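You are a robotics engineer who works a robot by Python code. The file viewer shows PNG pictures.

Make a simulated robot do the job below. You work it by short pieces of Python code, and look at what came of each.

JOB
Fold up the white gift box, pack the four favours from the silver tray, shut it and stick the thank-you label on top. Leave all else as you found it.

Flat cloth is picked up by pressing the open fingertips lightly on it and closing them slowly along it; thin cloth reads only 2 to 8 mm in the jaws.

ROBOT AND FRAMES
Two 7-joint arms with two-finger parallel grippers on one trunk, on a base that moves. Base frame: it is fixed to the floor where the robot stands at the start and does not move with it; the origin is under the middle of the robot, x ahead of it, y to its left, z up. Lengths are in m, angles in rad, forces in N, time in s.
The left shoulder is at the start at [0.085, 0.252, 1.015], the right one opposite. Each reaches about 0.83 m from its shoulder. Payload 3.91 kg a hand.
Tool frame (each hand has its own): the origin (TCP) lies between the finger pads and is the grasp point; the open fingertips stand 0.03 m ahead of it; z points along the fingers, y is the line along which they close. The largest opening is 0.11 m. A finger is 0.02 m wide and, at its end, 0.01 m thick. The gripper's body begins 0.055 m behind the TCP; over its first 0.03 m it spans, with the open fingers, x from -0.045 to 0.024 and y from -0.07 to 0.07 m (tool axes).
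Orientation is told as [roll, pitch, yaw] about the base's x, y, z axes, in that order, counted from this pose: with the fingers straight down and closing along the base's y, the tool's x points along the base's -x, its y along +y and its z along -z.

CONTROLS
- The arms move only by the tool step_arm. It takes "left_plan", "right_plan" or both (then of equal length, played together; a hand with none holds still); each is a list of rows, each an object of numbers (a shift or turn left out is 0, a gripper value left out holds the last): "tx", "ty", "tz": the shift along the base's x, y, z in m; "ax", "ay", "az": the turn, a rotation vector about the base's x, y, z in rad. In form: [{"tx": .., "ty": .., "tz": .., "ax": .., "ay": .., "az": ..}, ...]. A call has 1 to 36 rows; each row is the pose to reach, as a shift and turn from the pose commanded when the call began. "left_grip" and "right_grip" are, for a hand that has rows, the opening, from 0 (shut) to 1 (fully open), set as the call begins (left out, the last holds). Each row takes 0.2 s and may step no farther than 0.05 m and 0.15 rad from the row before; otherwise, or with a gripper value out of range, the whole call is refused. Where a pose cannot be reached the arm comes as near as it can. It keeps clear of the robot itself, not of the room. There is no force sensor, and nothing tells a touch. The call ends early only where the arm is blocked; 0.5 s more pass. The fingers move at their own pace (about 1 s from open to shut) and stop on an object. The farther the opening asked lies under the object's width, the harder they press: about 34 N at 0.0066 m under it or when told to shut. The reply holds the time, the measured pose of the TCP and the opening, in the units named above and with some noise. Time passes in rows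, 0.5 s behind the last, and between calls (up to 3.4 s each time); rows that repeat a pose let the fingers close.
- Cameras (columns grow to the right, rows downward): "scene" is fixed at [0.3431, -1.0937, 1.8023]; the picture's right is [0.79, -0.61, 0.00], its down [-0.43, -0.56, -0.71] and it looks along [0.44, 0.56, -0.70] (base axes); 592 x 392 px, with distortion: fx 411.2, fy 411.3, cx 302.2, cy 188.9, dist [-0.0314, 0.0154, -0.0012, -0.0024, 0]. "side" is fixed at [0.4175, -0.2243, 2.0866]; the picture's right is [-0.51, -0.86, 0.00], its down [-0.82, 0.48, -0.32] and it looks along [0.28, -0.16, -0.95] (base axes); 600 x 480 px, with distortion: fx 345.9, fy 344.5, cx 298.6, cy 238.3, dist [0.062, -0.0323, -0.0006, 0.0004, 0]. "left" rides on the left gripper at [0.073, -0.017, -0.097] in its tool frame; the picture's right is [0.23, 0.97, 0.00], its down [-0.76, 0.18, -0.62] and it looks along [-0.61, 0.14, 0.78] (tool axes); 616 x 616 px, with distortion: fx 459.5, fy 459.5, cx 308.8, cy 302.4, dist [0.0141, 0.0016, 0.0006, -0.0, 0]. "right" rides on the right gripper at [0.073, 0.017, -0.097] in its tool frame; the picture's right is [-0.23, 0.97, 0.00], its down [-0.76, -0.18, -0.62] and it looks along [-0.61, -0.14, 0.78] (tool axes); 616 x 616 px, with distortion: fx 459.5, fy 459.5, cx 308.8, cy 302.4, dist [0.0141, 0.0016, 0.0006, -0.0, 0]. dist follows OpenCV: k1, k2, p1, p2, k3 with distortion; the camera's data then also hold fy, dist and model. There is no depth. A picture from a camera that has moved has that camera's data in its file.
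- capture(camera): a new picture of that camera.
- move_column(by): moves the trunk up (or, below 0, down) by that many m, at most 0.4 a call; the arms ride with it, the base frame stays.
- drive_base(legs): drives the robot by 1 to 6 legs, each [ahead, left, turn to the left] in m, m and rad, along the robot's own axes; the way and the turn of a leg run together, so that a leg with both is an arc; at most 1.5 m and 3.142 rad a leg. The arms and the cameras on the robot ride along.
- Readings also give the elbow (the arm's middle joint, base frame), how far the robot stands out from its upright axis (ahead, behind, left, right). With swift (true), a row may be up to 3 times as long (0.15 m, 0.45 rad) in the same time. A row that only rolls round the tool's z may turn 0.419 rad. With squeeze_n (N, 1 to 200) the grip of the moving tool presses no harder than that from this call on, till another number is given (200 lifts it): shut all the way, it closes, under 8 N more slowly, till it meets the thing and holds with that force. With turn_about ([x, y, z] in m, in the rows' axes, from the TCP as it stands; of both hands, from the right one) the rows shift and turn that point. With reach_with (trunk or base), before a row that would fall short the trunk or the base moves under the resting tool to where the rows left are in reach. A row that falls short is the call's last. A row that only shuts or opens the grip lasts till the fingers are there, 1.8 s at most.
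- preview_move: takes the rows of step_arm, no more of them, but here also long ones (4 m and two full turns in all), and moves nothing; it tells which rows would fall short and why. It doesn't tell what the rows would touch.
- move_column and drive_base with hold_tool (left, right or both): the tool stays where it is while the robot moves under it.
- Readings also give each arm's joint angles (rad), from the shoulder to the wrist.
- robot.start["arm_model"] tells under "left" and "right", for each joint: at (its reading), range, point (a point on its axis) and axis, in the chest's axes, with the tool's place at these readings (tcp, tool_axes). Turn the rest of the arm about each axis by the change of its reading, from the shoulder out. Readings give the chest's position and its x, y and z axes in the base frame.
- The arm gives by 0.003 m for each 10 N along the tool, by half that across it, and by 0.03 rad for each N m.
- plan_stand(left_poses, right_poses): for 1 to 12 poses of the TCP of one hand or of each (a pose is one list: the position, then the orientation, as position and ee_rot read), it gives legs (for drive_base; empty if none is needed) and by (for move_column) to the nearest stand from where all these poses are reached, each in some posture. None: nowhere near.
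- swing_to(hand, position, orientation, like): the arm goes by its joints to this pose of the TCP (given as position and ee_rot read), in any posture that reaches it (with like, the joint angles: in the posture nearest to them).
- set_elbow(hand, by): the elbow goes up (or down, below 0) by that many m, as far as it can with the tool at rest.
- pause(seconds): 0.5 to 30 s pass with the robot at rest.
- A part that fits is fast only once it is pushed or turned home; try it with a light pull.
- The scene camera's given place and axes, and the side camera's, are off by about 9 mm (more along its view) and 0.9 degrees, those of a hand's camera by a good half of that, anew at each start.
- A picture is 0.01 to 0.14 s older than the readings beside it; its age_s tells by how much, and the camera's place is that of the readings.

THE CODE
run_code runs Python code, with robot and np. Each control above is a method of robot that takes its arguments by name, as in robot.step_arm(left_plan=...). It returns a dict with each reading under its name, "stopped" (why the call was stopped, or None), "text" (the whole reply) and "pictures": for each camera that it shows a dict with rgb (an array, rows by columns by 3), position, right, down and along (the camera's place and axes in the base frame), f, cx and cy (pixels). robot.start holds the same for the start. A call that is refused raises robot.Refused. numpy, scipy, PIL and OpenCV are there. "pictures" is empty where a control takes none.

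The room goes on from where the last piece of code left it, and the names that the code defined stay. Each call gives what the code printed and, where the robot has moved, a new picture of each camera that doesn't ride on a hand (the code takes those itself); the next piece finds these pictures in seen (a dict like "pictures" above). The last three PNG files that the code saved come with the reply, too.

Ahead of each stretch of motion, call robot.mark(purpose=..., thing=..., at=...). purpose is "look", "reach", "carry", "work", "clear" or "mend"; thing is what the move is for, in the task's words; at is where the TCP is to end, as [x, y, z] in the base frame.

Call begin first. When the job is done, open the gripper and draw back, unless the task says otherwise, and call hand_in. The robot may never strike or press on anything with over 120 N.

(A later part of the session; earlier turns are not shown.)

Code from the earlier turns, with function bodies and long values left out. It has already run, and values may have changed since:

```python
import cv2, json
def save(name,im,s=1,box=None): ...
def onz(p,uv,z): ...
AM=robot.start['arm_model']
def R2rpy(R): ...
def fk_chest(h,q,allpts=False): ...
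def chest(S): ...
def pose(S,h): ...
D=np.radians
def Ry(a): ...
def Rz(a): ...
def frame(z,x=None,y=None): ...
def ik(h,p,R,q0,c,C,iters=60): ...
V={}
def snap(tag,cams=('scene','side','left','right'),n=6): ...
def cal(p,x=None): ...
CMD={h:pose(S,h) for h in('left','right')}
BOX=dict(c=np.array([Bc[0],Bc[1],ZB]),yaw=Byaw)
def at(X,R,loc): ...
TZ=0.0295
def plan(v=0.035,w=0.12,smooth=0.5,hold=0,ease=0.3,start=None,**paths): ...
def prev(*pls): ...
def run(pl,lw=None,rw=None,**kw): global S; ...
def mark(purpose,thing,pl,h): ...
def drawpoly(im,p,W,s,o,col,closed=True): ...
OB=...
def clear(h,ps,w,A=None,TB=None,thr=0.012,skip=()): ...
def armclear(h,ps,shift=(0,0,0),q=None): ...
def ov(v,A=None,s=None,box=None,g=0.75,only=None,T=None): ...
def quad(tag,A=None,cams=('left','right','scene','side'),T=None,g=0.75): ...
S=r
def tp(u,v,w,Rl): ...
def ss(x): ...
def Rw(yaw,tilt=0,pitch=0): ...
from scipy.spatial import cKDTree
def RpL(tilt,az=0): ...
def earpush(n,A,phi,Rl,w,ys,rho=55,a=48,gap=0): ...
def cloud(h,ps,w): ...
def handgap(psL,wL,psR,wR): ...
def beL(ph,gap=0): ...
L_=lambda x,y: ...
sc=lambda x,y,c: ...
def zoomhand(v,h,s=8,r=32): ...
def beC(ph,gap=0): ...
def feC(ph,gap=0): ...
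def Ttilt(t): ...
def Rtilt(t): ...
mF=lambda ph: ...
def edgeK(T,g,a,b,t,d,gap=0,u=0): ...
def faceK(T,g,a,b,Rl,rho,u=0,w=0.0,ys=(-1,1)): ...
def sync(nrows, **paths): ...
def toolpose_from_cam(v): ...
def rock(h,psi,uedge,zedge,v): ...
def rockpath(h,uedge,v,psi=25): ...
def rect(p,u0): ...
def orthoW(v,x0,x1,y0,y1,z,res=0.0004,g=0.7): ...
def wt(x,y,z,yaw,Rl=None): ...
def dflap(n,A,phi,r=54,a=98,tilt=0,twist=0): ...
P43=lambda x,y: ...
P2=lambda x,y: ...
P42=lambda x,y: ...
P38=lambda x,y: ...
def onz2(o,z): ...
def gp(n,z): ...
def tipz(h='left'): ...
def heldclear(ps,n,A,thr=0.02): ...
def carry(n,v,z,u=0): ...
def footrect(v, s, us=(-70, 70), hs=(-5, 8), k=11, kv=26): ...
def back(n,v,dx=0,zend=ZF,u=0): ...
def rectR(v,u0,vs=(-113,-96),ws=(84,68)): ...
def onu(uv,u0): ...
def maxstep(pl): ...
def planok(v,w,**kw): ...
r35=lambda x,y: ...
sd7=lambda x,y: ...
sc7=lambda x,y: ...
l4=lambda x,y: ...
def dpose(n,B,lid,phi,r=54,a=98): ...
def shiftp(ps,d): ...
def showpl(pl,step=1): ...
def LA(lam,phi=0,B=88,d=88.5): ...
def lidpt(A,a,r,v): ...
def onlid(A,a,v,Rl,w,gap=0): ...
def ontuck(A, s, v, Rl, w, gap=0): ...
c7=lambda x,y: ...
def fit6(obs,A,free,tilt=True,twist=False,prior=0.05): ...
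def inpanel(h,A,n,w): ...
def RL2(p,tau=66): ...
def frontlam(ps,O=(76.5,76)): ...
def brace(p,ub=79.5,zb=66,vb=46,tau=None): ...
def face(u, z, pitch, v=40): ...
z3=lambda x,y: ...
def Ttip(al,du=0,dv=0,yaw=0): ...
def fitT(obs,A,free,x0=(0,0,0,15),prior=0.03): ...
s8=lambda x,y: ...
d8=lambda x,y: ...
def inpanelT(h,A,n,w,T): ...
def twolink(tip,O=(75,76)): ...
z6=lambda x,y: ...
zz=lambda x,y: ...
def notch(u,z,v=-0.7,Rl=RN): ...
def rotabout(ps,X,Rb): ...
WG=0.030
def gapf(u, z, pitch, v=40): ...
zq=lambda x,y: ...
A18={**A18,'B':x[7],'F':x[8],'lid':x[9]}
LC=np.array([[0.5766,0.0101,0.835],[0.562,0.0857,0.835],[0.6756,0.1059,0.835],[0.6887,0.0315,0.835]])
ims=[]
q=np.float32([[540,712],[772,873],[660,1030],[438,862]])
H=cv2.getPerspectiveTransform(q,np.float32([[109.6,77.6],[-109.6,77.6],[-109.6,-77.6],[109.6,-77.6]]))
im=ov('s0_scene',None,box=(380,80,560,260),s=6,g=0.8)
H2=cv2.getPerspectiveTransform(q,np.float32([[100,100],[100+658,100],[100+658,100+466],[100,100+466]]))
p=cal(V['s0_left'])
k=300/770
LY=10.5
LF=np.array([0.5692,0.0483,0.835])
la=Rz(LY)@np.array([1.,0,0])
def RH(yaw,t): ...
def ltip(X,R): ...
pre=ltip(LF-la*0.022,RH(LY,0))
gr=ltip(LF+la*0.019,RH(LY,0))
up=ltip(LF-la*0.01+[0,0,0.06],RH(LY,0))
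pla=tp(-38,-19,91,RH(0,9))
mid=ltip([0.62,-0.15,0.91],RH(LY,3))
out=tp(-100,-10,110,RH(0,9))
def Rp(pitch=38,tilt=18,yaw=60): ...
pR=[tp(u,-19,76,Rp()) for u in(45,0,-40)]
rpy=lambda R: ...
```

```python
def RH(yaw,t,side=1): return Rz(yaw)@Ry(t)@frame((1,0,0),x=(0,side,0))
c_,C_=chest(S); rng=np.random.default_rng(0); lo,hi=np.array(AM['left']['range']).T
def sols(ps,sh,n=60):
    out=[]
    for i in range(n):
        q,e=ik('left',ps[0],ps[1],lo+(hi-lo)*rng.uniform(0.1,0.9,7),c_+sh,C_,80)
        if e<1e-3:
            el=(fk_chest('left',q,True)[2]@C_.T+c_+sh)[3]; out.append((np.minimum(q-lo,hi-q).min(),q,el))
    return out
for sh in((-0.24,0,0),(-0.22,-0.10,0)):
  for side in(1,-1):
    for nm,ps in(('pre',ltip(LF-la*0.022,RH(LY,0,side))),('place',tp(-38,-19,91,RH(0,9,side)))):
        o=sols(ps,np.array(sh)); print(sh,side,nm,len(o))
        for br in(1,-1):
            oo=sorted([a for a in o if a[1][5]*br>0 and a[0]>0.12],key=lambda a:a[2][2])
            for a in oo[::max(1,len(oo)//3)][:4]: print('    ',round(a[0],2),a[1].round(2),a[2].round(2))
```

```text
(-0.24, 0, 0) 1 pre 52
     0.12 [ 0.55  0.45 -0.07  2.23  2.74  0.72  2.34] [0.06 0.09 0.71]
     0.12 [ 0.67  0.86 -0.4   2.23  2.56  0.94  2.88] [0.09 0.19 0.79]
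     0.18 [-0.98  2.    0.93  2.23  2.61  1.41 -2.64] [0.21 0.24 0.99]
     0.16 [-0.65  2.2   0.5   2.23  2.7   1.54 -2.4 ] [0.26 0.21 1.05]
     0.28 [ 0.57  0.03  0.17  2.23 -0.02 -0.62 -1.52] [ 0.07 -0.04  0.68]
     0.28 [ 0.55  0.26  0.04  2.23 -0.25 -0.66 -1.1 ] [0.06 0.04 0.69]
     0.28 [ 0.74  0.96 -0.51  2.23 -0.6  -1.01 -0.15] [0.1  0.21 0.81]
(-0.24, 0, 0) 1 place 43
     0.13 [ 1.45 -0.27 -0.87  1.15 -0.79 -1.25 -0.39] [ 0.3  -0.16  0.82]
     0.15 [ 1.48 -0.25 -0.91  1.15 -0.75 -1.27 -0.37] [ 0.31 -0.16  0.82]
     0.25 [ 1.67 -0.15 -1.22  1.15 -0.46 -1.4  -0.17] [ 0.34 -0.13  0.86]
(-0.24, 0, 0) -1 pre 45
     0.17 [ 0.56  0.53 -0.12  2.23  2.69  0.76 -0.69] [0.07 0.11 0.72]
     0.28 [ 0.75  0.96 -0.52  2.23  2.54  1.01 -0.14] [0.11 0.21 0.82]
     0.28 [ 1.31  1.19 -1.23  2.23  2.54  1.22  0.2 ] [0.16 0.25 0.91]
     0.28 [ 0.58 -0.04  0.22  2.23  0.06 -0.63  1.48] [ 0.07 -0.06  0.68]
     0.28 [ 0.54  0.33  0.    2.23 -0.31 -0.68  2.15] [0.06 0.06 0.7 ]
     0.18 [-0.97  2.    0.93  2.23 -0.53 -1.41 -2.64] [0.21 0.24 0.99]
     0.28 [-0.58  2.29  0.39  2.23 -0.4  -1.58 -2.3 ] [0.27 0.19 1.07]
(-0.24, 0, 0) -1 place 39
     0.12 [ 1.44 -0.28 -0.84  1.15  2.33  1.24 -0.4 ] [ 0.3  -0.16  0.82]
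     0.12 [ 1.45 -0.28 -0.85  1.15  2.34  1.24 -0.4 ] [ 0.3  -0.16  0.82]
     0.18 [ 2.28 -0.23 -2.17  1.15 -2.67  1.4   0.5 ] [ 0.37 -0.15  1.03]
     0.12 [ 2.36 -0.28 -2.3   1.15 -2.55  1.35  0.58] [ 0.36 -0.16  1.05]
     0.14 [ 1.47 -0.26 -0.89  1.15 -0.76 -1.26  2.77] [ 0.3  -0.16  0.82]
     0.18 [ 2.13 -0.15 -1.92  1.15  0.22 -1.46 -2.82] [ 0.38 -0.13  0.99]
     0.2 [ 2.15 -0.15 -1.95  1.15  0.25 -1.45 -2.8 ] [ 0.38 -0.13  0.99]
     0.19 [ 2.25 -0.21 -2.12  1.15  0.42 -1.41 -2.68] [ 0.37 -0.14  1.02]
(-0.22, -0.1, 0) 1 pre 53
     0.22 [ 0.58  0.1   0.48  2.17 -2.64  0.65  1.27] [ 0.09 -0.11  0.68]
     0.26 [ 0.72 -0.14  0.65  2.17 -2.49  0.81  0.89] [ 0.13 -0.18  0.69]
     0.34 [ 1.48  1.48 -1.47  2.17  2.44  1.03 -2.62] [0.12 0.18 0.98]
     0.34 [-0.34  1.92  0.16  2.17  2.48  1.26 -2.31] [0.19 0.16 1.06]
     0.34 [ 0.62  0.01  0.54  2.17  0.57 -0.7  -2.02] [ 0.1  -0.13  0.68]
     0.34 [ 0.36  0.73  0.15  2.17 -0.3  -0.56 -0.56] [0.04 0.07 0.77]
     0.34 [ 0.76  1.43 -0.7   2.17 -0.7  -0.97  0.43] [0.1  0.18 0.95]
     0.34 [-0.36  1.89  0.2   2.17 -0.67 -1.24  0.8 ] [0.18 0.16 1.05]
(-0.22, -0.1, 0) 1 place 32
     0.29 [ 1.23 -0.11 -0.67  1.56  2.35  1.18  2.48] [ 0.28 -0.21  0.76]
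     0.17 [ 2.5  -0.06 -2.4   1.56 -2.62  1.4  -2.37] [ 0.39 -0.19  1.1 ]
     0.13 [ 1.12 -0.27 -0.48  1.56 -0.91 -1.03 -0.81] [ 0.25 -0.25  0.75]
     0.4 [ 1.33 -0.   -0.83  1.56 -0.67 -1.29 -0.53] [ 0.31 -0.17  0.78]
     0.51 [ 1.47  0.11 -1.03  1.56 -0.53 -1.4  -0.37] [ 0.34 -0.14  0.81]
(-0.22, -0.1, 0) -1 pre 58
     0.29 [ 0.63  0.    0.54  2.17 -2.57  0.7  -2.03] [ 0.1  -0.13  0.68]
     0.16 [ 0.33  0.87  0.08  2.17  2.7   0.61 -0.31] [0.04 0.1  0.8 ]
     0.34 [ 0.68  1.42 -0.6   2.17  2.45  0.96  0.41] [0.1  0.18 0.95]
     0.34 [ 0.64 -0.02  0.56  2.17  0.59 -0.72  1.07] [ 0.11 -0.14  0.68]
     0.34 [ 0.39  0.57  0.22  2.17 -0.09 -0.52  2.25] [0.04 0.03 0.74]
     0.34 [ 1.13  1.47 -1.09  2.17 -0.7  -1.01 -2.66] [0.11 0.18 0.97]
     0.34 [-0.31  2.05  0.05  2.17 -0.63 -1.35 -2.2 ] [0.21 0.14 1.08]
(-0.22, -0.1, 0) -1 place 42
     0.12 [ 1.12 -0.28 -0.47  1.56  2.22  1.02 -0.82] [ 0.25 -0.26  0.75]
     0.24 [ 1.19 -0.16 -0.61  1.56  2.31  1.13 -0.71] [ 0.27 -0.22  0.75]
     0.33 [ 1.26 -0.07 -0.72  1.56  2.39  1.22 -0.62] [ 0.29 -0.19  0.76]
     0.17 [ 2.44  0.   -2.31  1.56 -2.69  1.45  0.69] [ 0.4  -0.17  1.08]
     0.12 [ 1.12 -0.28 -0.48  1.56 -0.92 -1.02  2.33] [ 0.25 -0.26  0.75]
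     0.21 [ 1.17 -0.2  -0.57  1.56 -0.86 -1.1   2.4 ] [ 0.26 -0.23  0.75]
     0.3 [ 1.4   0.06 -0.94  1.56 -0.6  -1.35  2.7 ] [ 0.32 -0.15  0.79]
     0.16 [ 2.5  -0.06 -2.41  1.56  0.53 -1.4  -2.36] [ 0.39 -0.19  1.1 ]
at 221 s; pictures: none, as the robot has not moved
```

```python
sh=np.array([-0.22,-0.08,0])
def fkw(h,q,sh=np.zeros(3)):
    X,T,pts,axs=fk_chest(h,q,True); return (C_@X+c_+sh,C_@T)
ub=Rz(BOX['yaw'])@np.array([1.,0,0])
def simswing(q0,q1,sh,w=0.03,n=21):
    ps=[fkw('left',q0+(q1-q0)*s,sh) for s in np.linspace(0,1,n)]
    for i in range(0,n,2): print('   ',(ps[i][0]+ps[i][1][:,2]*TZ).round(3),ps[i][1][:,2].round(2))
    clear('left',ps,w,A18,thr=0.06); return ps
lift=(CMD['left'][0]+ub*0.008+[0,0.02,0.07],CMD['left'][1]); q0,e=ik('left',*lift,np.array(S['left_joint angles']),c_,C_); print(q0.round(2),e)
pre=ltip(LF-la*0.04+[0,0,0.004],RH(LY,0,1))
for g in([1.5,1.3,-1.4,2.2,-0.7,-1.0,0.4],[1.2,1.1,-1.0,2.2,-0.7,-1.0,0.2]):
    q1,e=ik('left',*pre,np.array(g),c_+sh,C_); print(q1.round(2),e,(fk_chest('left',q1,True)[2]@C_.T+c_+sh)[3].round(2)); ps=simswing(q0,q1,sh)
gr=ltip(LF+la*0.019,RH(LY,0,1)); up=ltip(LF-la*0.0+[0,0,0.05],RH(LY,0,1)); mid=ltip([0.62,-0.15,0.90],RH(LY,3,1)); pla=tp(-38,-19,91,RH(0,9,1))
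pl=plan(left=[gr,up,mid,pla],start={'left':pre},v=0.04,w=0.13); armclear('left',pl['left'],sh,q1)
handgap([pla],0.01,pR[:1],0.01)
```

```text
[ 2.1   0.59 -1.28  1.57 -1.19  1.24 -0.38] 7.395283247905933e-05
[ 1.42  1.48 -1.43  2.27 -0.69 -1.11  0.46] 0.00010019696536494984 [0.12 0.2  0.97]
    [ 0.549 -0.343  0.906] [-0.04 -0.66 -0.75]
    [ 0.559 -0.344  0.9  ] [ 0.04 -0.79 -0.62]
    [ 0.571 -0.335  0.897] [ 0.16 -0.87 -0.47]
    [ 0.583 -0.317  0.895] [ 0.29 -0.9  -0.33]
    [ 0.595 -0.288  0.893] [ 0.44 -0.87 -0.21]
    [ 0.604 -0.249  0.888] [ 0.6  -0.79 -0.11]
    [ 0.608 -0.201  0.881] [ 0.75 -0.66 -0.04]
    [ 0.605 -0.146  0.871] [ 0.87 -0.49  0.  ]
    [ 0.592 -0.085  0.859] [ 0.96 -0.28  0.02]
    [ 0.567 -0.022  0.847] [ 1.   -0.05  0.01]
    [0.53  0.041 0.839] [ 0.98  0.18 -0.  ]
left close: f--label 23@18, f+-label 33@19, f--oL 33@10, f--iL 36@10, f--sL 36@11, f--F 37@10, f--eFL 37@10, body-table 37@15, f--disp 38@18, cam-label 43@14, f--lid 44@10, f--tuck 46@10, f--dL 47@10, f+-disp 47@18, f--table 52@19, body-oL 54@5, body-sL 56@5, body-iL 57@5, body-F 58@5, body-eFL 58@5
[ 1.01  1.46 -0.99  2.27 -0.69 -1.08  0.42] 1.0666459330276742e-05 [0.11 0.2  0.96]
    [ 0.549 -0.343  0.906] [-0.04 -0.66 -0.75]
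    [ 0.558 -0.345  0.9  ] [ 0.03 -0.81 -0.59]
    [ 0.57  -0.336  0.898] [ 0.15 -0.89 -0.42]
    [ 0.583 -0.314  0.896] [ 0.3  -0.91 -0.27]
    [ 0.596 -0.281  0.893] [ 0.46 -0.87 -0.14]
    [ 0.605 -0.237  0.887] [ 0.63 -0.78 -0.05]
    [ 0.608 -0.186  0.878] [ 0.78 -0.63  0.01]
    [ 0.603 -0.13   0.867] [ 0.89 -0.45  0.03]
    [ 0.588 -0.071  0.855] [ 0.97 -0.24  0.03]
    [ 0.564 -0.013  0.845] [ 1.   -0.03  0.02]
    [0.53  0.041 0.839] [ 0.98  0.18 -0.  ]
left close: f--label 18@18, f+-label 31@18, f--oL 32@10, body-table 34@14, f--disp 34@17, f--sL 35@10, f--iL 36@10, f--F 36@10, f--eFL 37@10, cam-label 38@14, f--lid 45@10, f--tuck 47@10, f+-disp 48@18, f--dL 48@10, body-oL 51@5, f--table 51@19, body-sL 53@5, body-iL 55@5, body-F 55@5, cam-disp 55@13, body-eFL 55@5
left arm: {} maxerr 0.0000
    0 [ 1.04  1.41 -0.97  2.19 -0.66 -1.02  0.39] el [0.12 0.19 0.95] wr [0.34 0.01 0.84]
    2 [ 1.11  1.38 -0.93  2.15 -0.56 -0.96  0.31] el [0.13 0.19 0.95] wr [0.36 0.01 0.86]
    5 [ 1.25  1.15 -0.92  2.25 -0.37 -1.16 -0.05] el [0.18 0.16 0.9 ] wr [ 0.38 -0.08  0.9 ]
    8 [ 1.42  0.68 -1.02  2.12 -0.38 -1.42 -0.3 ] el [0.28 0.06 0.84] wr [ 0.41 -0.21  0.91]
    11 [ 1.5   0.33 -1.11  1.81 -0.44 -1.48 -0.32] el [ 0.33 -0.05  0.82] wr [ 0.45 -0.32  0.9 ]
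    14 [ 1.56  0.09 -1.14  1.51 -0.47 -1.45 -0.28] el [ 0.35 -0.13  0.83] wr [ 0.48 -0.4   0.89]
hand gap 1 ('f+', 'body', 0)
at 221 s; pictures: none, as the robot has not moved
```

```python
sh=np.array([-0.17,-0.13,0]); GO=0.015   # grip 15 mm left of the label's middle
lb=Rz(LY)@np.array([0,1.,0])
pla=tp(-38,-19+GO*1000,91,RH(0,9,1)); cl=cloud('left',pla,0.008); XL=np.concatenate(list(cl.values())); tr=cKDTree(XL)
qR=np.array(S['right_joint angles']); loR,hiR=np.array(AM['right']['range']).T; res=[]
for yaw in(0,30,60,90,120,150,180):
    for pitch,tilt in((22,25),(28,20),(28,32),(35,25),(22,38)):
        ps=tp(44,-27,77,Rw(yaw,tilt,pitch)); q,e=ik('right',*ps,qR+[0,0,0,-0.6,0,0,D(90-yaw)],c_+sh,C_)
        g=tr.query(np.concatenate(list(cloud('right',ps,0.0).values())))[0].min()
        if e<1e-3: res.append((round(g*1000),yaw,pitch,tilt,q.round(2).tolist()))
for r in sorted(res,reverse=True)[:14]: print(r)
pre0=ltip(LF+lb*GO-la*0.055+[0,0,0.035],RH(LY,0,1)); pre=ltip(LF+lb*GO-la*0.025,RH(LY,0,1)); gr=ltip(LF+lb*GO+la*0.019,RH(LY,0,1))
up=ltip(LF+lb*GO+[0,0,0.05],RH(LY,0,1)); mid=ltip([0.62,-0.15,0.90],RH(LY,3,1))
q1,e=ik('left',*pre0,np.array([1.3,1.4,-1.3,2.2,-0.7,-1.0,0.4]),c_+sh,C_); print(q1.round(2),e)
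pl=plan(left=[pre,gr,up,mid,pla],start={'left':pre0},v=0.04,w=0.13); armclear('left',pl['left'],sh,q1)
```

```text
(48, 150, 28, 32, [2.14, -0.07, -1.47, 0.57, 1.86, -0.97, -2.47])
(43, 120, 28, 32, [2.14, -0.07, -1.47, 0.57, 1.86, -0.97, -1.94])
(38, 150, 28, 20, [2.2, -0.11, -1.6, 0.61, 1.71, -0.99, -2.23])
(37, 90, 28, 32, [2.14, -0.07, -1.47, 0.57, 1.86, -0.97, -1.42])
(36, 180, 28, 32, [2.06, -0.08, -1.2, 0.58, 1.57, -1.05, -2.97])
(33, 150, 35, 25, [2.18, 0.03, -1.62, 0.85, 1.67, -0.81, -2.18])
(29, 120, 35, 25, [2.18, 0.03, -1.61, 0.85, 1.67, -0.81, -1.65])
(29, 60, 28, 32, [2.14, -0.07, -1.47, 0.57, 1.86, -0.97, -0.9])
(28, 180, 28, 20, [2.2, -0.11, -1.6, 0.61, 1.71, -0.99, -2.75])
(27, 120, 28, 20, [2.2, -0.11, -1.6, 0.61, 1.71, -0.99, -1.7])
(27, 30, 28, 32, [2.14, -0.07, -1.47, 0.57, 1.86, -0.97, -0.37])
(23, 0, 28, 32, [2.14, -0.07, -1.47, 0.57, 1.86, -0.97, 0.15])
(22, 90, 35, 25, [2.18, 0.03, -1.61, 0.85, 1.67, -0.81, -1.13])
(21, 30, 28, 20, [2.2, -0.11, -1.6, 0.61, 1.71, -0.99, -0.13])
[ 1.23  1.82 -1.34  2.37 -0.85 -1.04  0.76] 1.5859645321504944e-05
left arm: {} maxerr 0.0000
    0 [ 1.22  1.74 -1.34  2.29 -0.86 -1.03  0.75] el [0.11 0.15 1.04] wr [0.31 0.02 0.85]
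    3 [ 1.28  1.65 -1.26  2.18 -0.75 -0.92  0.67] el [0.13 0.15 1.02] wr [0.36 0.02 0.86]
    6 [ 1.34  1.47 -1.15  2.36 -0.45 -1.1   0.25] el [0.17 0.15 0.98] wr [ 0.37 -0.07  0.9 ]
    9 [ 1.46  0.98 -1.15  2.34 -0.34 -1.44 -0.13] el [0.29 0.08 0.89] wr [ 0.41 -0.2   0.91]
    12 [ 1.53  0.59 -1.22  2.1  -0.37 -1.58 -0.22] el [ 0.36 -0.02  0.84] wr [ 0.45 -0.31  0.9 ]
    15 [ 1.57  0.35 -1.25  1.86 -0.38 -1.6  -0.22] el [ 0.39 -0.09  0.84] wr [ 0.48 -0.38  0.89]
at 221 s; pictures: none, as the robot has not moved
```

```python
c0=CMD['left']; r0=CMD['right']; ez=np.array([0,0,1.]); vb=Rz(BOX['yaw'])@np.array([0,1.,0])
RPR=Rw(120,32,28)
Lend=(np.array([0.745,-0.12,0.975]),c0[1])
pl29=planok(0.035,0.11,left=[(c0[0]+ub*0.009+ez*0.003,c0[1],0.3),(c0[0]+ub*0.012+ez*0.04+vb*0.02,c0[1],0.7),Lend],
                        right=[(r0[0]-ub*0.009+ez*0.002,r0[1],0.3),(r0[0]-ub*0.014+ez*0.03-vb*0.005,r0[1],0.7),tp(-50,-40,170,Rw(108,20,24))])
showpl(pl29,2)
clear('left',pl29['left'],0.078,A18,thr=0.02); clear('right',pl29['right'],WG,A18,thr=0.02); handgap(pl29['left'],0.078,pl29['right'],WG); armclear('left',pl29['left'])
q0,e=ik('left',*Lend,np.array(S['left_joint angles']),c_,C_); print(q0.round(2)); simswing(q0,q1,sh,0.078)
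prev(pl29)
```

```text
left
   0 tcp [ 54.  82. 134.] tip [ 49.  63. 112.] x [ 0.1  -0.77  0.63] z [-0.18 -0.64 -0.75]
   2 tcp [ 58. 134. 173.] tip [ 52. 116. 151.] x [ 0.1  -0.77  0.63] z [-0.18 -0.64 -0.75]
   4 tcp [ 59. 183. 203.] tip [ 53. 164. 180.] x [ 0.1  -0.77  0.63] z [-0.18 -0.64 -0.75]
   5 tcp [ 59. 199. 212.] tip [ 54. 180. 190.] x [ 0.1  -0.77  0.63] z [-0.18 -0.64 -0.75]
right
   0 tcp [-77.  25. 133.] tip [-67.  26. 106.] x [ 0.05 -1.   -0.02] z [ 0.37  0.04 -0.93]
   2 tcp [-72.  -8. 164.] tip [-61.  -3. 137.] x [ 0.21 -0.97 -0.09] z [ 0.39  0.17 -0.91]
   4 tcp [-64. -39. 187.] tip [-53. -31. 162.] x [ 0.36 -0.92 -0.15] z [ 0.39  0.3  -0.87]
   5 tcp [-61. -50. 195.] tip [-50. -40. 170.] x [ 0.41 -0.89 -0.17] z [ 0.38  0.34 -0.86]
left close: 
right close: 
hand gap 53 ('f+', 'f-', 0)
left arm: {} maxerr 0.0000
    0 [ 2.05  0.63 -1.3   1.62 -1.21  1.2  -0.4 ] el [0.58 0.12 0.98] wr [ 0.77 -0.11  1.04]
    1 [ 2.07  0.68 -1.27  1.63 -1.17  1.25 -0.42] el [0.57 0.14 0.99] wr [ 0.77 -0.08  1.06]
    2 [ 2.09  0.74 -1.25  1.65 -1.13  1.3  -0.44] el [0.56 0.15 1.  ] wr [ 0.77 -0.06  1.08]
    3 [ 2.11  0.8  -1.22  1.66 -1.09  1.35 -0.46] el [0.54 0.17 1.01] wr [ 0.76 -0.03  1.09]
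    4 [ 2.12  0.84 -1.2   1.66 -1.06  1.39 -0.48] el [0.53 0.18 1.01] wr [ 0.76 -0.01  1.11]
    5 [ 2.13  0.88 -1.19  1.66 -1.04  1.42 -0.49] el [0.53 0.19 1.01] wr [0.75 0.01 1.12]
[ 2.14  0.88 -1.19  1.66 -1.04  1.42 -0.49]
    [ 0.574 -0.269  0.953] [-0.04 -0.66 -0.75]
    [ 0.589 -0.268  0.932] [ 0.08 -0.76 -0.64]
    [ 0.602 -0.259  0.915] [ 0.22 -0.82 -0.53]
    [ 0.613 -0.24   0.9  ] [ 0.37 -0.83 -0.42]
    [ 0.62  -0.213  0.887] [ 0.53 -0.78 -0.33]
    [ 0.622 -0.178  0.875] [ 0.68 -0.69 -0.25]
    [ 0.616 -0.136  0.866] [ 0.81 -0.56 -0.19]
    [ 0.603 -0.09   0.86 ] [ 0.91 -0.4  -0.13]
    [ 0.581 -0.041  0.857] [ 0.97 -0.21 -0.09]
    [0.551 0.007 0.86 ] [ 1.   -0.01 -0.05]
    [0.512 0.053 0.87 ] [ 0.98  0.18 -0.  ]
left close: f--label 20@17, f--disp 28@16, f--oL 36@6, f--sL 36@6, f--iL 38@6, f--F 38@6, f--eFL 40@6, f--table 42@15, body-label 44@13, body-table 45@13, body-disp 47@12, f--lid 48@6, f--dL 48@6, cam-label 50@14, f--tuck 50@6
rows [6] -> every row is in reach
at 221 s; pictures: scene, side
```

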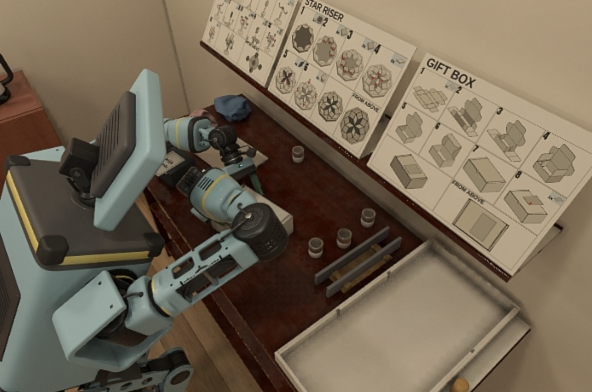

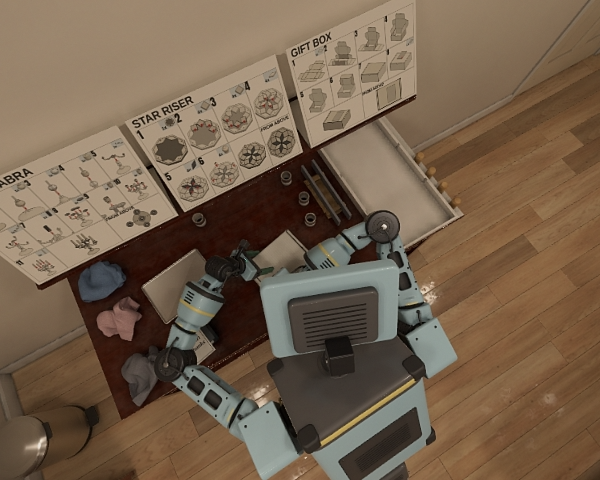

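```python
Lend=(np.array([0.735,-0.13,0.995]),c0[1])
pl29=sync([2,2,5.5,1],left=[(c0[0]+ub*0.010+ez*0.004,c0[1]),(c0[0]+ub*0.013+ez*0.04+vb*0.02,c0[1]),(Lend[0]-np.array([-0.002,0.012,0.008]),c0[1]),Lend],
                  right=[(r0[0]-ub*0.010+ez*0.003,r0[1]),(r0[0]-ub*0.014+ez*0.03-vb*0.008,r0[1]),tp(-52,-35,165,Rw(107,19,24)),tp(-50,-40,170,Rw(108,20,24))])
print(maxstep(pl29)); showpl(pl29,2)
clear('left',pl29['left'],0.078,A18,thr=0.02); clear('right',pl29['right'],WG,A18,thr=0.02)
mark('clear','gift box',pl29,'left')
run(pl29)
snap('c19',n=8); quad('c19',A18)
```

```text
[(np.float64(0.026), np.float64(0.0)), (np.float64(0.018), np.float64(0.086))]
left
   0 tcp [50. 53. 98.] tip [45. 34. 76.] x [ 0.1  -0.77  0.63] z [-0.18 -0.64 -0.75]
   2 tcp [ 57.  64. 120.] tip [51. 45. 98.] x [ 0.1  -0.77  0.63] z [-0.18 -0.64 -0.75]
   4 tcp [ 55.  97. 156.] tip [ 50.  78. 134.] x [ 0.1  -0.77  0.63] z [-0.18 -0.64 -0.75]
   6 tcp [ 51. 137. 190.] tip [ 46. 119. 168.] x [ 0.1  -0.77  0.63] z [-0.18 -0.64 -0.75]
   8 tcp [ 47. 177. 222.] tip [ 41. 158. 200.] x [ 0.1  -0.77  0.63] z [-0.18 -0.64 -0.75]
   9 tcp [ 47. 191. 232.] tip [ 42. 172. 210.] x [ 0.1  -0.77  0.63] z [-0.18 -0.64 -0.75]
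right
   0 tcp [-75.  38. 105.] tip [-64.  38.  77.] x [ 0. -1. -0.] z [ 0.36  0.   -0.93]
   2 tcp [-82.  34. 122.] tip [-71.  34.  94.] x [ 0. -1. -0.] z [ 0.36  0.   -0.93]
   4 tcp [-79.  13. 146.] tip [-68.  15. 119.] x [ 0.09 -0.99 -0.04] z [ 0.38  0.07 -0.92]
   6 tcp [-71. -15. 168.] tip [-60.  -9. 142.] x [ 0.24 -0.96 -0.11] z [ 0.39  0.2  -0.9 ]
   8 tcp [-64. -43. 189.] tip [-52. -33. 164.] x [ 0.38 -0.91 -0.16] z [ 0.39  0.32 -0.87]
   9 tcp [-61. -50. 195.] tip [-50. -40. 170.] x [ 0.41 -0.89 -0.17] z [ 0.38  0.34 -0.86]
left close: f+-lid 5@0, f--B 5@0, f--lid 6@0
right close: f+-F 5@0, f+-lid 7@0, f+-tuck 8@0, f--lid 12@0
EXTRA ["left joints allow a turn about the tool's z of: [2.618, -3.84]", "right joints allow a turn about the tool's z of: [3.84, -2.269]"]
t 223.0 chest [ 0.2761 -0.304   1.0258]
  left box [ 47.2 189.9 231.8] dev mm [ 0.4 -1.1 -0.5] rot [-0.001 -0.003 -0.   ] w 0.0777 q [ 2.16  0.87 -1.18  1.7  -1.03  1.42 -0.43] el [0.53 0.19 1.02]
  right box [-61.  -51.8 195.4] dev mm [ 0.6 -1.6  0.1] rot [ 0.001 -0.004  0.005] w 0.0296 q [ 2.57  0.77 -1.65  2.16  1.66 -1.09 -0.75] el [ 0.54 -0.77  1.11]
at 223 s; pictures: scene, side, a.png, b.png
```

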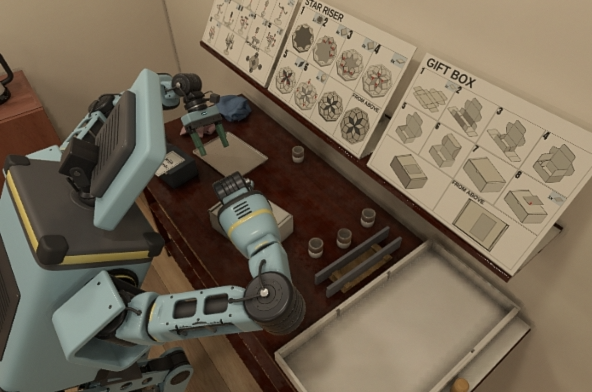

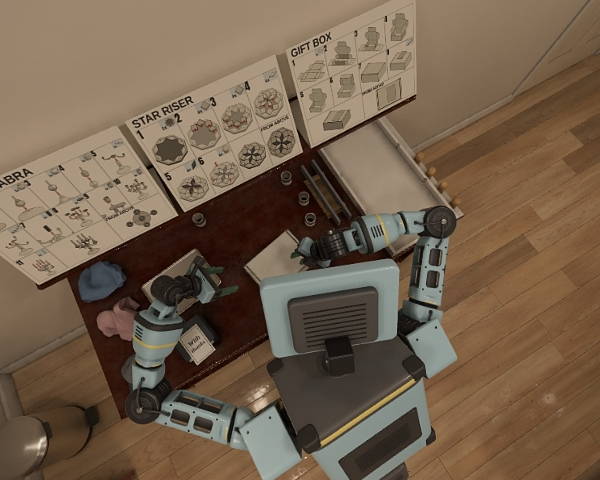

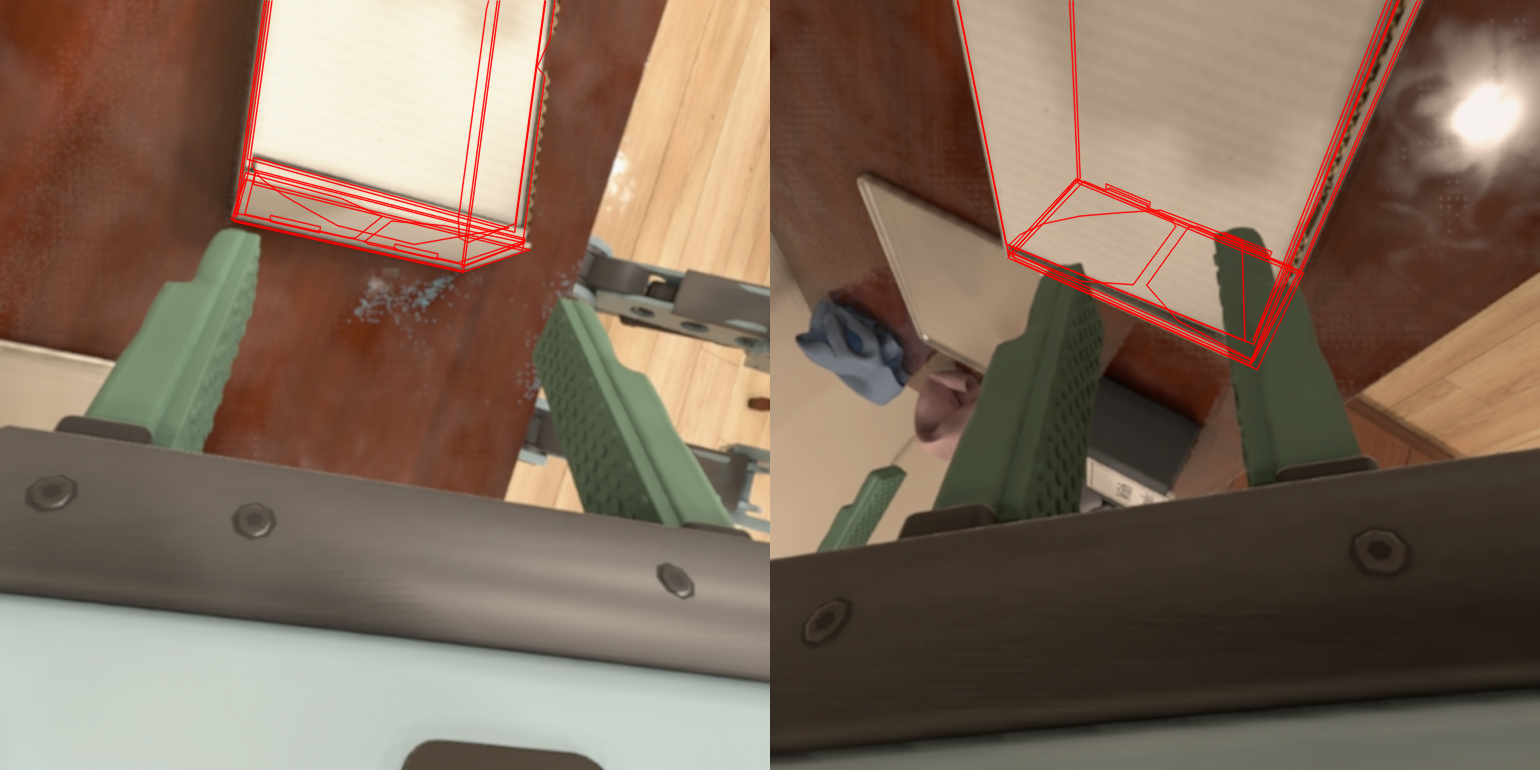

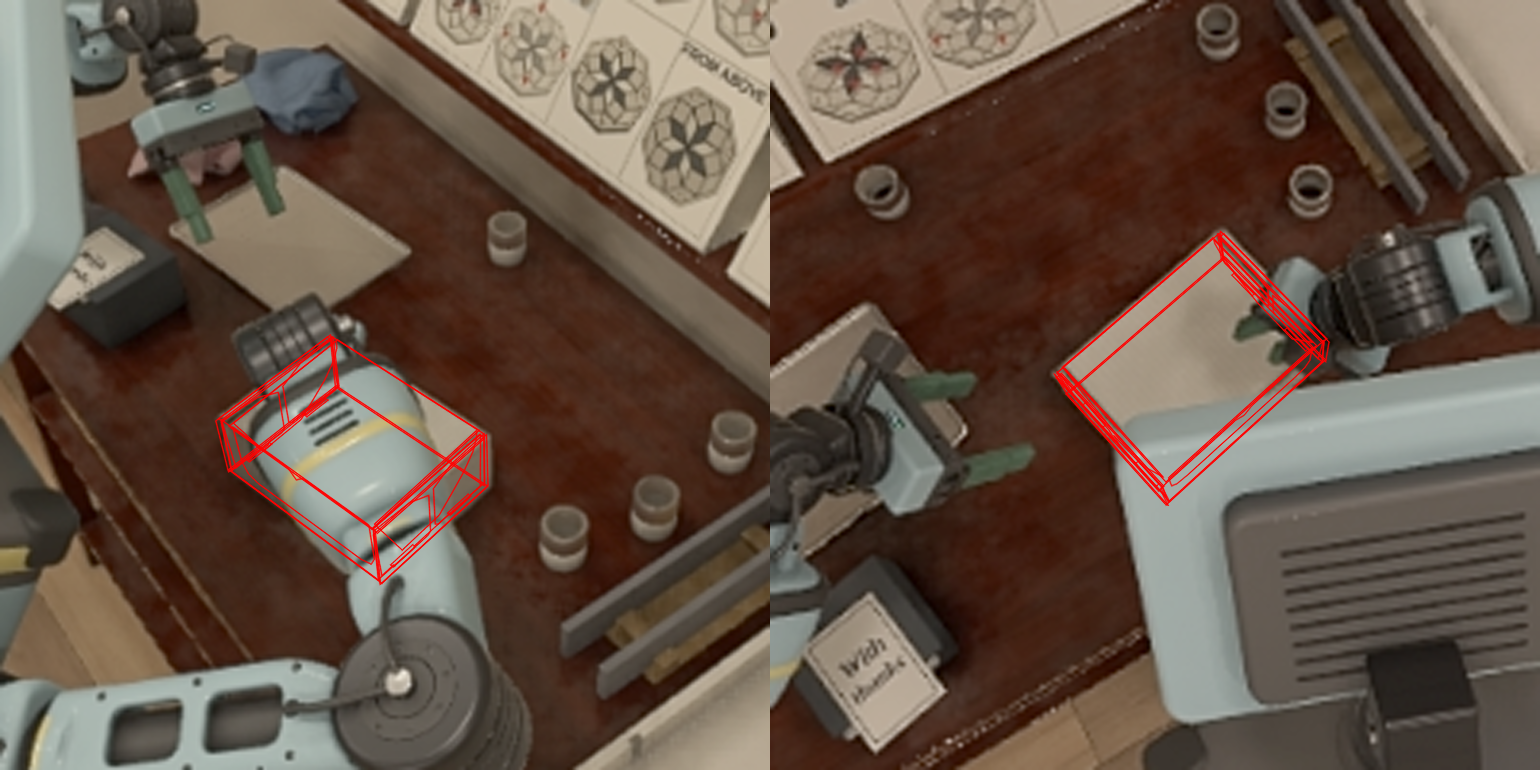

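```python
print(list(OB.keys()))
print(AM['left']['range'])
snap('d0')
quad('d0',None)
```

```text
['table', 'disp', 'label', 'tray', 'fav', 'cup1', 'cup2', 'rack', 'wtray']
[[-1.15192, 2.96706], [-0.40143, 2.56563], [-2.56563, 2.56563], [0.03491, 2.51327], [-2.86234, 2.86234], [-2.00713, 2.00713], [-3.00197, 3.00197]]
at 223 s; pictures: a.png, b.png
```

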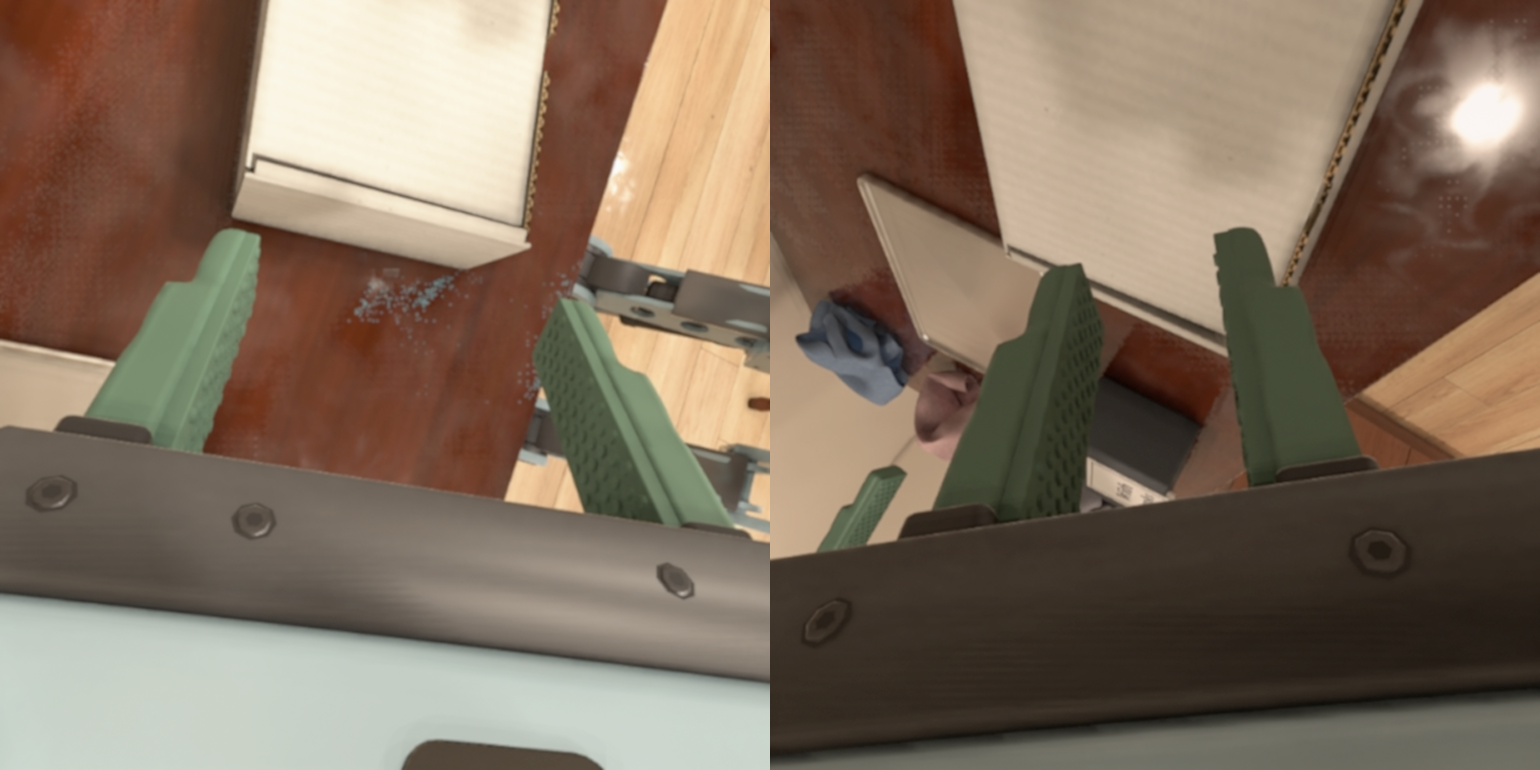

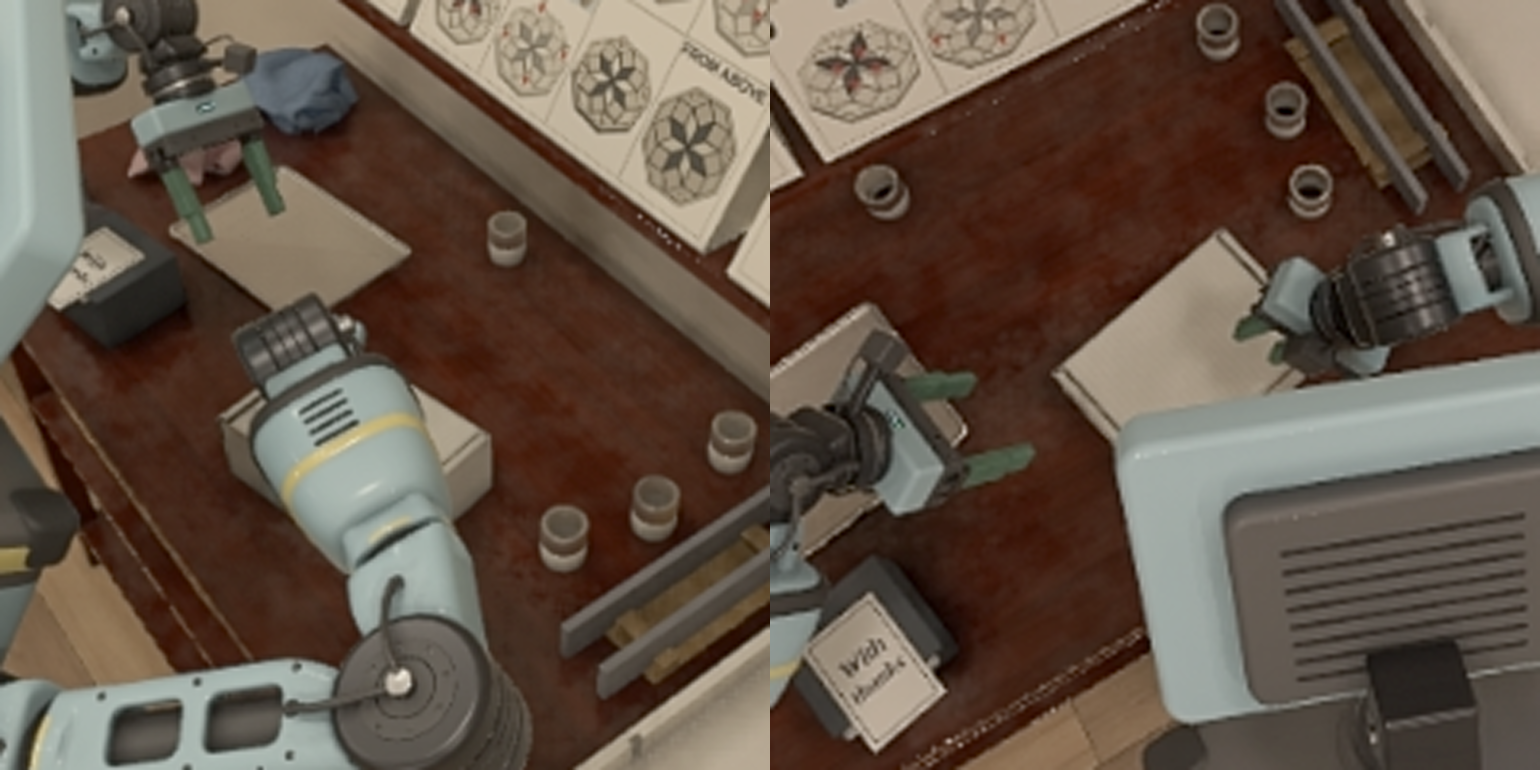

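```python
print(c_,C_, chest(S))
sh=np.array([-0.17,-0.13,0])
RG=RH(LY,0,1)
pre0=ltip(LF+lb*GO-la*0.055+[0,0,0.05],RG)
pre=ltip(LF+lb*GO-la*0.025,RG)
gr=ltip(LF+lb*GO+la*0.019,RG)
mid=ltip([0.62,-0.15,0.90],RH(LY,3,1))
pla=tp(-38,-19+15,91,RH(0,9,1))
q=np.array([1.23,1.82,-1.34,2.37,-0.85,-1.04,0.76])
c,C=chest(S)
for n,ps in [('pre0',pre0),('pre',pre),('gr',gr),('mid',mid),('pla',pla)]:
    q,e=ik('left',ps[0],ps[1],q,c+sh,C); print(n,ps[0].round(3),q.round(2),round(e,4))
    if n=='pre0': q1=q.copy()
q0=np.array(S['left_joint angles'])
ps=simswing(q0,q1,sh,0.078)
print(robot.plan_stand(left_poses=[list(p)+list(R2rpy(R)) for p,R in [pre0,pre,gr,mid,pla]]))
```

```text
[ 0.2755 -0.3032  1.0249] [[ 0.8195 -0.001   0.5731]
 [ 0.0009  1.      0.0006]
 [-0.5731  0.      0.8195]] (array([ 0.2761, -0.304 ,  1.0258]), array([[ 0.8197, -0.001 ,  0.5728],
       [ 0.0008,  1.    ,  0.0007],
       [-0.5728, -0.0002,  0.8197]]))
pre0 [0.483 0.048 0.885] [ 1.24  1.86 -1.32  2.39 -0.82 -1.02  0.75] 0.0
pre [0.513 0.053 0.835] [ 1.21  1.68 -1.34  2.23 -0.88 -1.03  0.75] 0.0001
gr [0.556 0.061 0.835] [ 1.26  1.59 -1.28  2.11 -0.81 -0.93  0.7 ] 0.0
mid [ 0.591 -0.155  0.902] [ 1.47  1.04 -1.16  2.36 -0.33 -1.42 -0.09] 0.0
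pla [ 0.665 -0.345  0.858] [ 1.57  0.35 -1.26  1.86 -0.38 -1.6  -0.21] 0.0
    [ 0.562 -0.28   0.971] [-0.04 -0.66 -0.75]
    [ 0.577 -0.278  0.951] [ 0.07 -0.77 -0.63]
    [ 0.591 -0.268  0.935] [ 0.2  -0.83 -0.51]
    [ 0.603 -0.249  0.921] [ 0.36 -0.84 -0.4 ]
    [ 0.612 -0.221  0.908] [ 0.51 -0.8  -0.31]
    [ 0.615 -0.185  0.896] [ 0.66 -0.71 -0.23]
    [ 0.611 -0.142  0.886] [ 0.8  -0.58 -0.16]
    [ 0.6   -0.094  0.878] [ 0.9  -0.41 -0.12]
    [ 0.579 -0.043  0.874] [ 0.97 -0.22 -0.08]
    [0.55  0.007 0.876] [ 1.   -0.02 -0.04]
    [0.512 0.054 0.884] [ 0.98  0.18 -0.  ]
left close: f--label 17@17, f--disp 31@16, f--oL 47@7, f--sL 47@7, body-label 48@13, f--iL 49@7, f--F 49@7, f--eFL 50@7, body-disp 55@12, f--table 59@17, f--lid 59@7, f--dL 59@7
{'stopped': None, 'text': 'legs: []\nby: 0.2', 'legs': [], 'by': 0.2, 'pictures': {}}
at 223 s; pictures: scene, side
```

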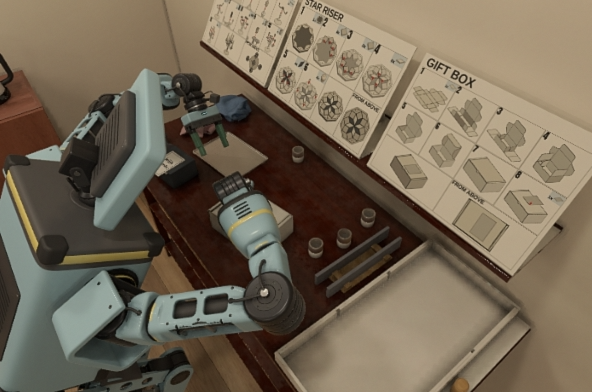

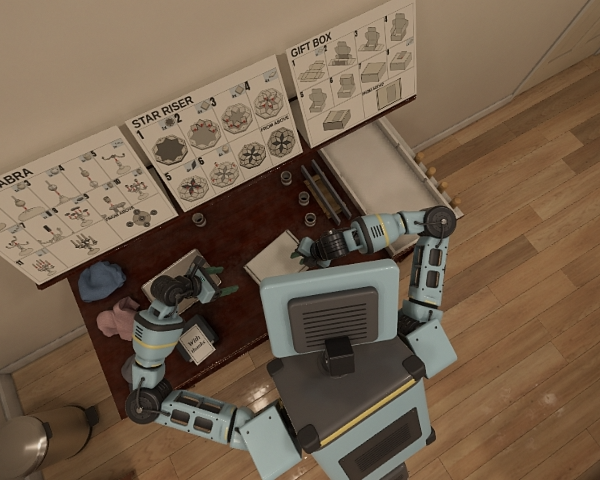

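```python
for back,up,pit in [(0.055,0.065,0),(0.055,0.08,0),(0.06,0.06,8),(0.06,0.07,12),(0.07,0.06,10)]:
    pre0=ltip(LF+lb*GO-la*back+[0,0,up],RH(LY,pit,1))
    q1,e=ik('left',pre0[0],pre0[1],np.array([1.23,1.82,-1.34,2.37,-0.85,-1.04,0.76]),c+sh,C)
    print(back,up,pit,q1.round(2),round(e,4))
    ps=[fkw('left',q0+(q1-q0)*s,sh) for s in np.linspace(0,1,21)]
    clear('left',ps,0.078,A18,thr=0.05)
```

```text
0.055 0.065 0 [ 1.26  1.89 -1.29  2.41 -0.78 -0.99  0.74] 0.0
left close: f--label 18@17, f--disp 32@16, body-label 49@13
0.055 0.08 0 [ 1.27  1.92 -1.26  2.43 -0.73 -0.96  0.73] 0.0
left close: f--label 27@17, f--disp 39@16
0.06 0.06 8 [ 1.26  1.96 -1.23  2.45 -0.58 -0.86  0.65] 0.0002
left close: f--label 30@17, f--disp 45@16
0.06 0.07 12 [ 1.22  2.01 -1.12  2.47 -0.42 -0.79  0.6 ] 0.0
left close: f--label 39@17
0.07 0.06 10 [ 1.21  2.   -1.2   2.48 -0.55 -0.85  0.67] 0.0
left close: f--label 39@17
at 223 s; pictures: none, as the robot has not moved
```

```python
robot.mark(purpose='reach',thing='thank-you label',at=[float(x) for x in gr[0]])
S=robot.drive_base(legs=[[-0.17,-0.13,0]])
print(S['text'])
for h in('left','right'): CMD[h]=pose(S,h)
c_,C_=chest(S); sh=np.zeros(3)
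pre0=ltip(LF+lb*GO-la*0.06+[0,0,0.07],RH(LY,10,1))
q0=np.array(S['left_joint angles'])
q1,e=ik('left',pre0[0],pre0[1],np.array([1.22,2.01,-1.12,2.47,-0.42,-0.79,0.6]),c_,C_); print(q1.round(2),e)
ps=simswing(q0,q1,sh,0.078)
```

```text
t: 225.1
left_position: [0.5651, -0.2623, 0.9946]
left_ee_rot: [0.265, 0.685, 1.905]
left_gripper_width: 0.0777
left_joint angles: [2.166, 0.871, -1.178, 1.698, -1.028, 1.421, -0.431]
left_elbow: [0.3619, 0.0545, 1.0184]
right_position: [0.5084, -0.5223, 0.9574]
right_ee_rot: [-0.518, -0.17, 2.221]
right_gripper_width: 0.0296
right_joint angles: [2.564, 0.771, -1.653, 2.157, 1.656, -1.089, -0.744]
right_elbow: [0.3656, -0.8979, 1.1084]
trunk travel left (down, up): [-0.274, 0.24]
robot x, y, heading: [0.0384, -0.4309, -0.003]
stands out: [0.591, 0.319, 0.565, 0.529]
chest position: [0.1067, -0.4327, 1.0259]
chest axes: [[0.8198, -0.0028, -0.5726], [0.0036, 1.0, 0.0003], [0.5726, -0.0023, 0.8198]]
[ 1.23  2.   -1.17  2.47 -0.49 -0.83  0.63] 1.0436748077080798e-06
    [ 0.564 -0.281  0.973] [-0.05 -0.66 -0.75]
    [ 0.571 -0.276  0.961] [ 0.05 -0.78 -0.62]
    [ 0.578 -0.264  0.952] [ 0.17 -0.85 -0.5 ]
    [ 0.586 -0.244  0.945] [ 0.31 -0.87 -0.38]
    [ 0.592 -0.215  0.938] [ 0.47 -0.84 -0.28]
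    [ 0.595 -0.18   0.93 ] [ 0.62 -0.75 -0.22]
    [ 0.593 -0.138  0.922] [ 0.76 -0.62 -0.18]
    [ 0.584 -0.091  0.913] [ 0.88 -0.45 -0.16]
    [ 0.567 -0.042  0.906] [ 0.95 -0.25 -0.16]
    [0.541 0.006 0.903] [ 0.98 -0.04 -0.17]
    [0.507 0.052 0.905] [ 0.97  0.18 -0.17]
left close: f--label 37@17, f--disp 52@16
at 225 s; pictures: scene, side
```

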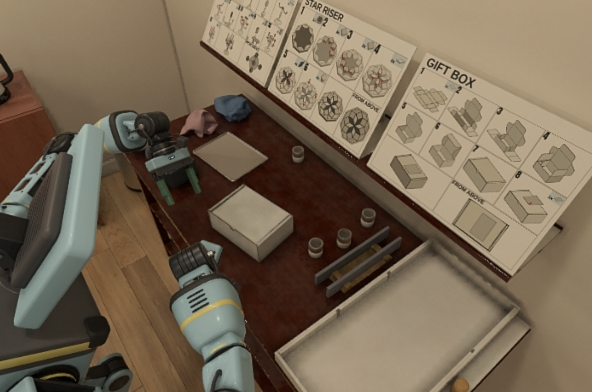

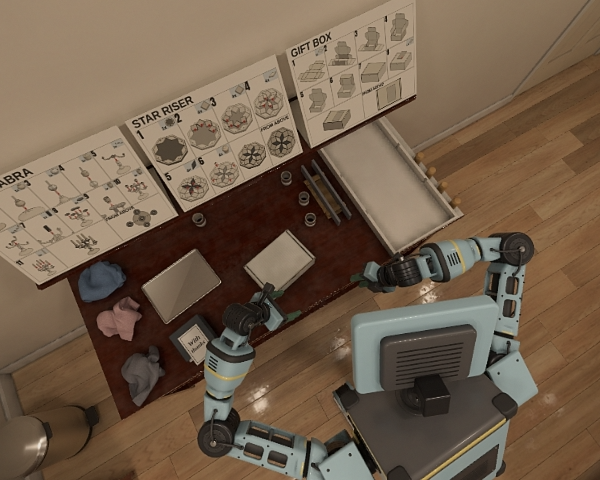

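```python
for s in np.linspace(0,1,6):
    q=q0+(q1-q0)*s
    pts=fk_chest('left',q,True)[2]@C_.T+c_
    print(round(s,1),'el',pts[3].round(3),'wr',pts[5].round(3))
snap('d1',n=10)
save('a.png',np.concatenate([ov('d1_scene',None,box=(180,160,320,280),s=5.5),ov('d1_scene',A18,box=(180,160,320,280),s=5.5)],1))
save('b.png',np.concatenate([ov('d1_side',None,box=(225,210,335,310),s=7),ov('d1_side',A18,box=(225,210,335,310),s=7)],1))
save('c.png',ov('d1_scene',None,box=(350,50,592,285),s=5))
```

```text
0.0 el [0.361 0.055 1.023] wr [ 0.574 -0.136  1.138]
0.2 el [0.3   0.102 0.991] wr [ 0.542 -0.077  1.061]
0.4 el [0.23  0.135 0.985] wr [ 0.489 -0.032  1.   ]
0.6 el [0.161 0.151 1.006] wr [ 0.425 -0.001  0.961]
0.8 el [0.104 0.151 1.051] wr [0.358 0.013 0.942]
1.0 el [0.068 0.133 1.114] wr [0.295 0.013 0.943]
at 225 s; pictures: a.png, b.png, c.png
```

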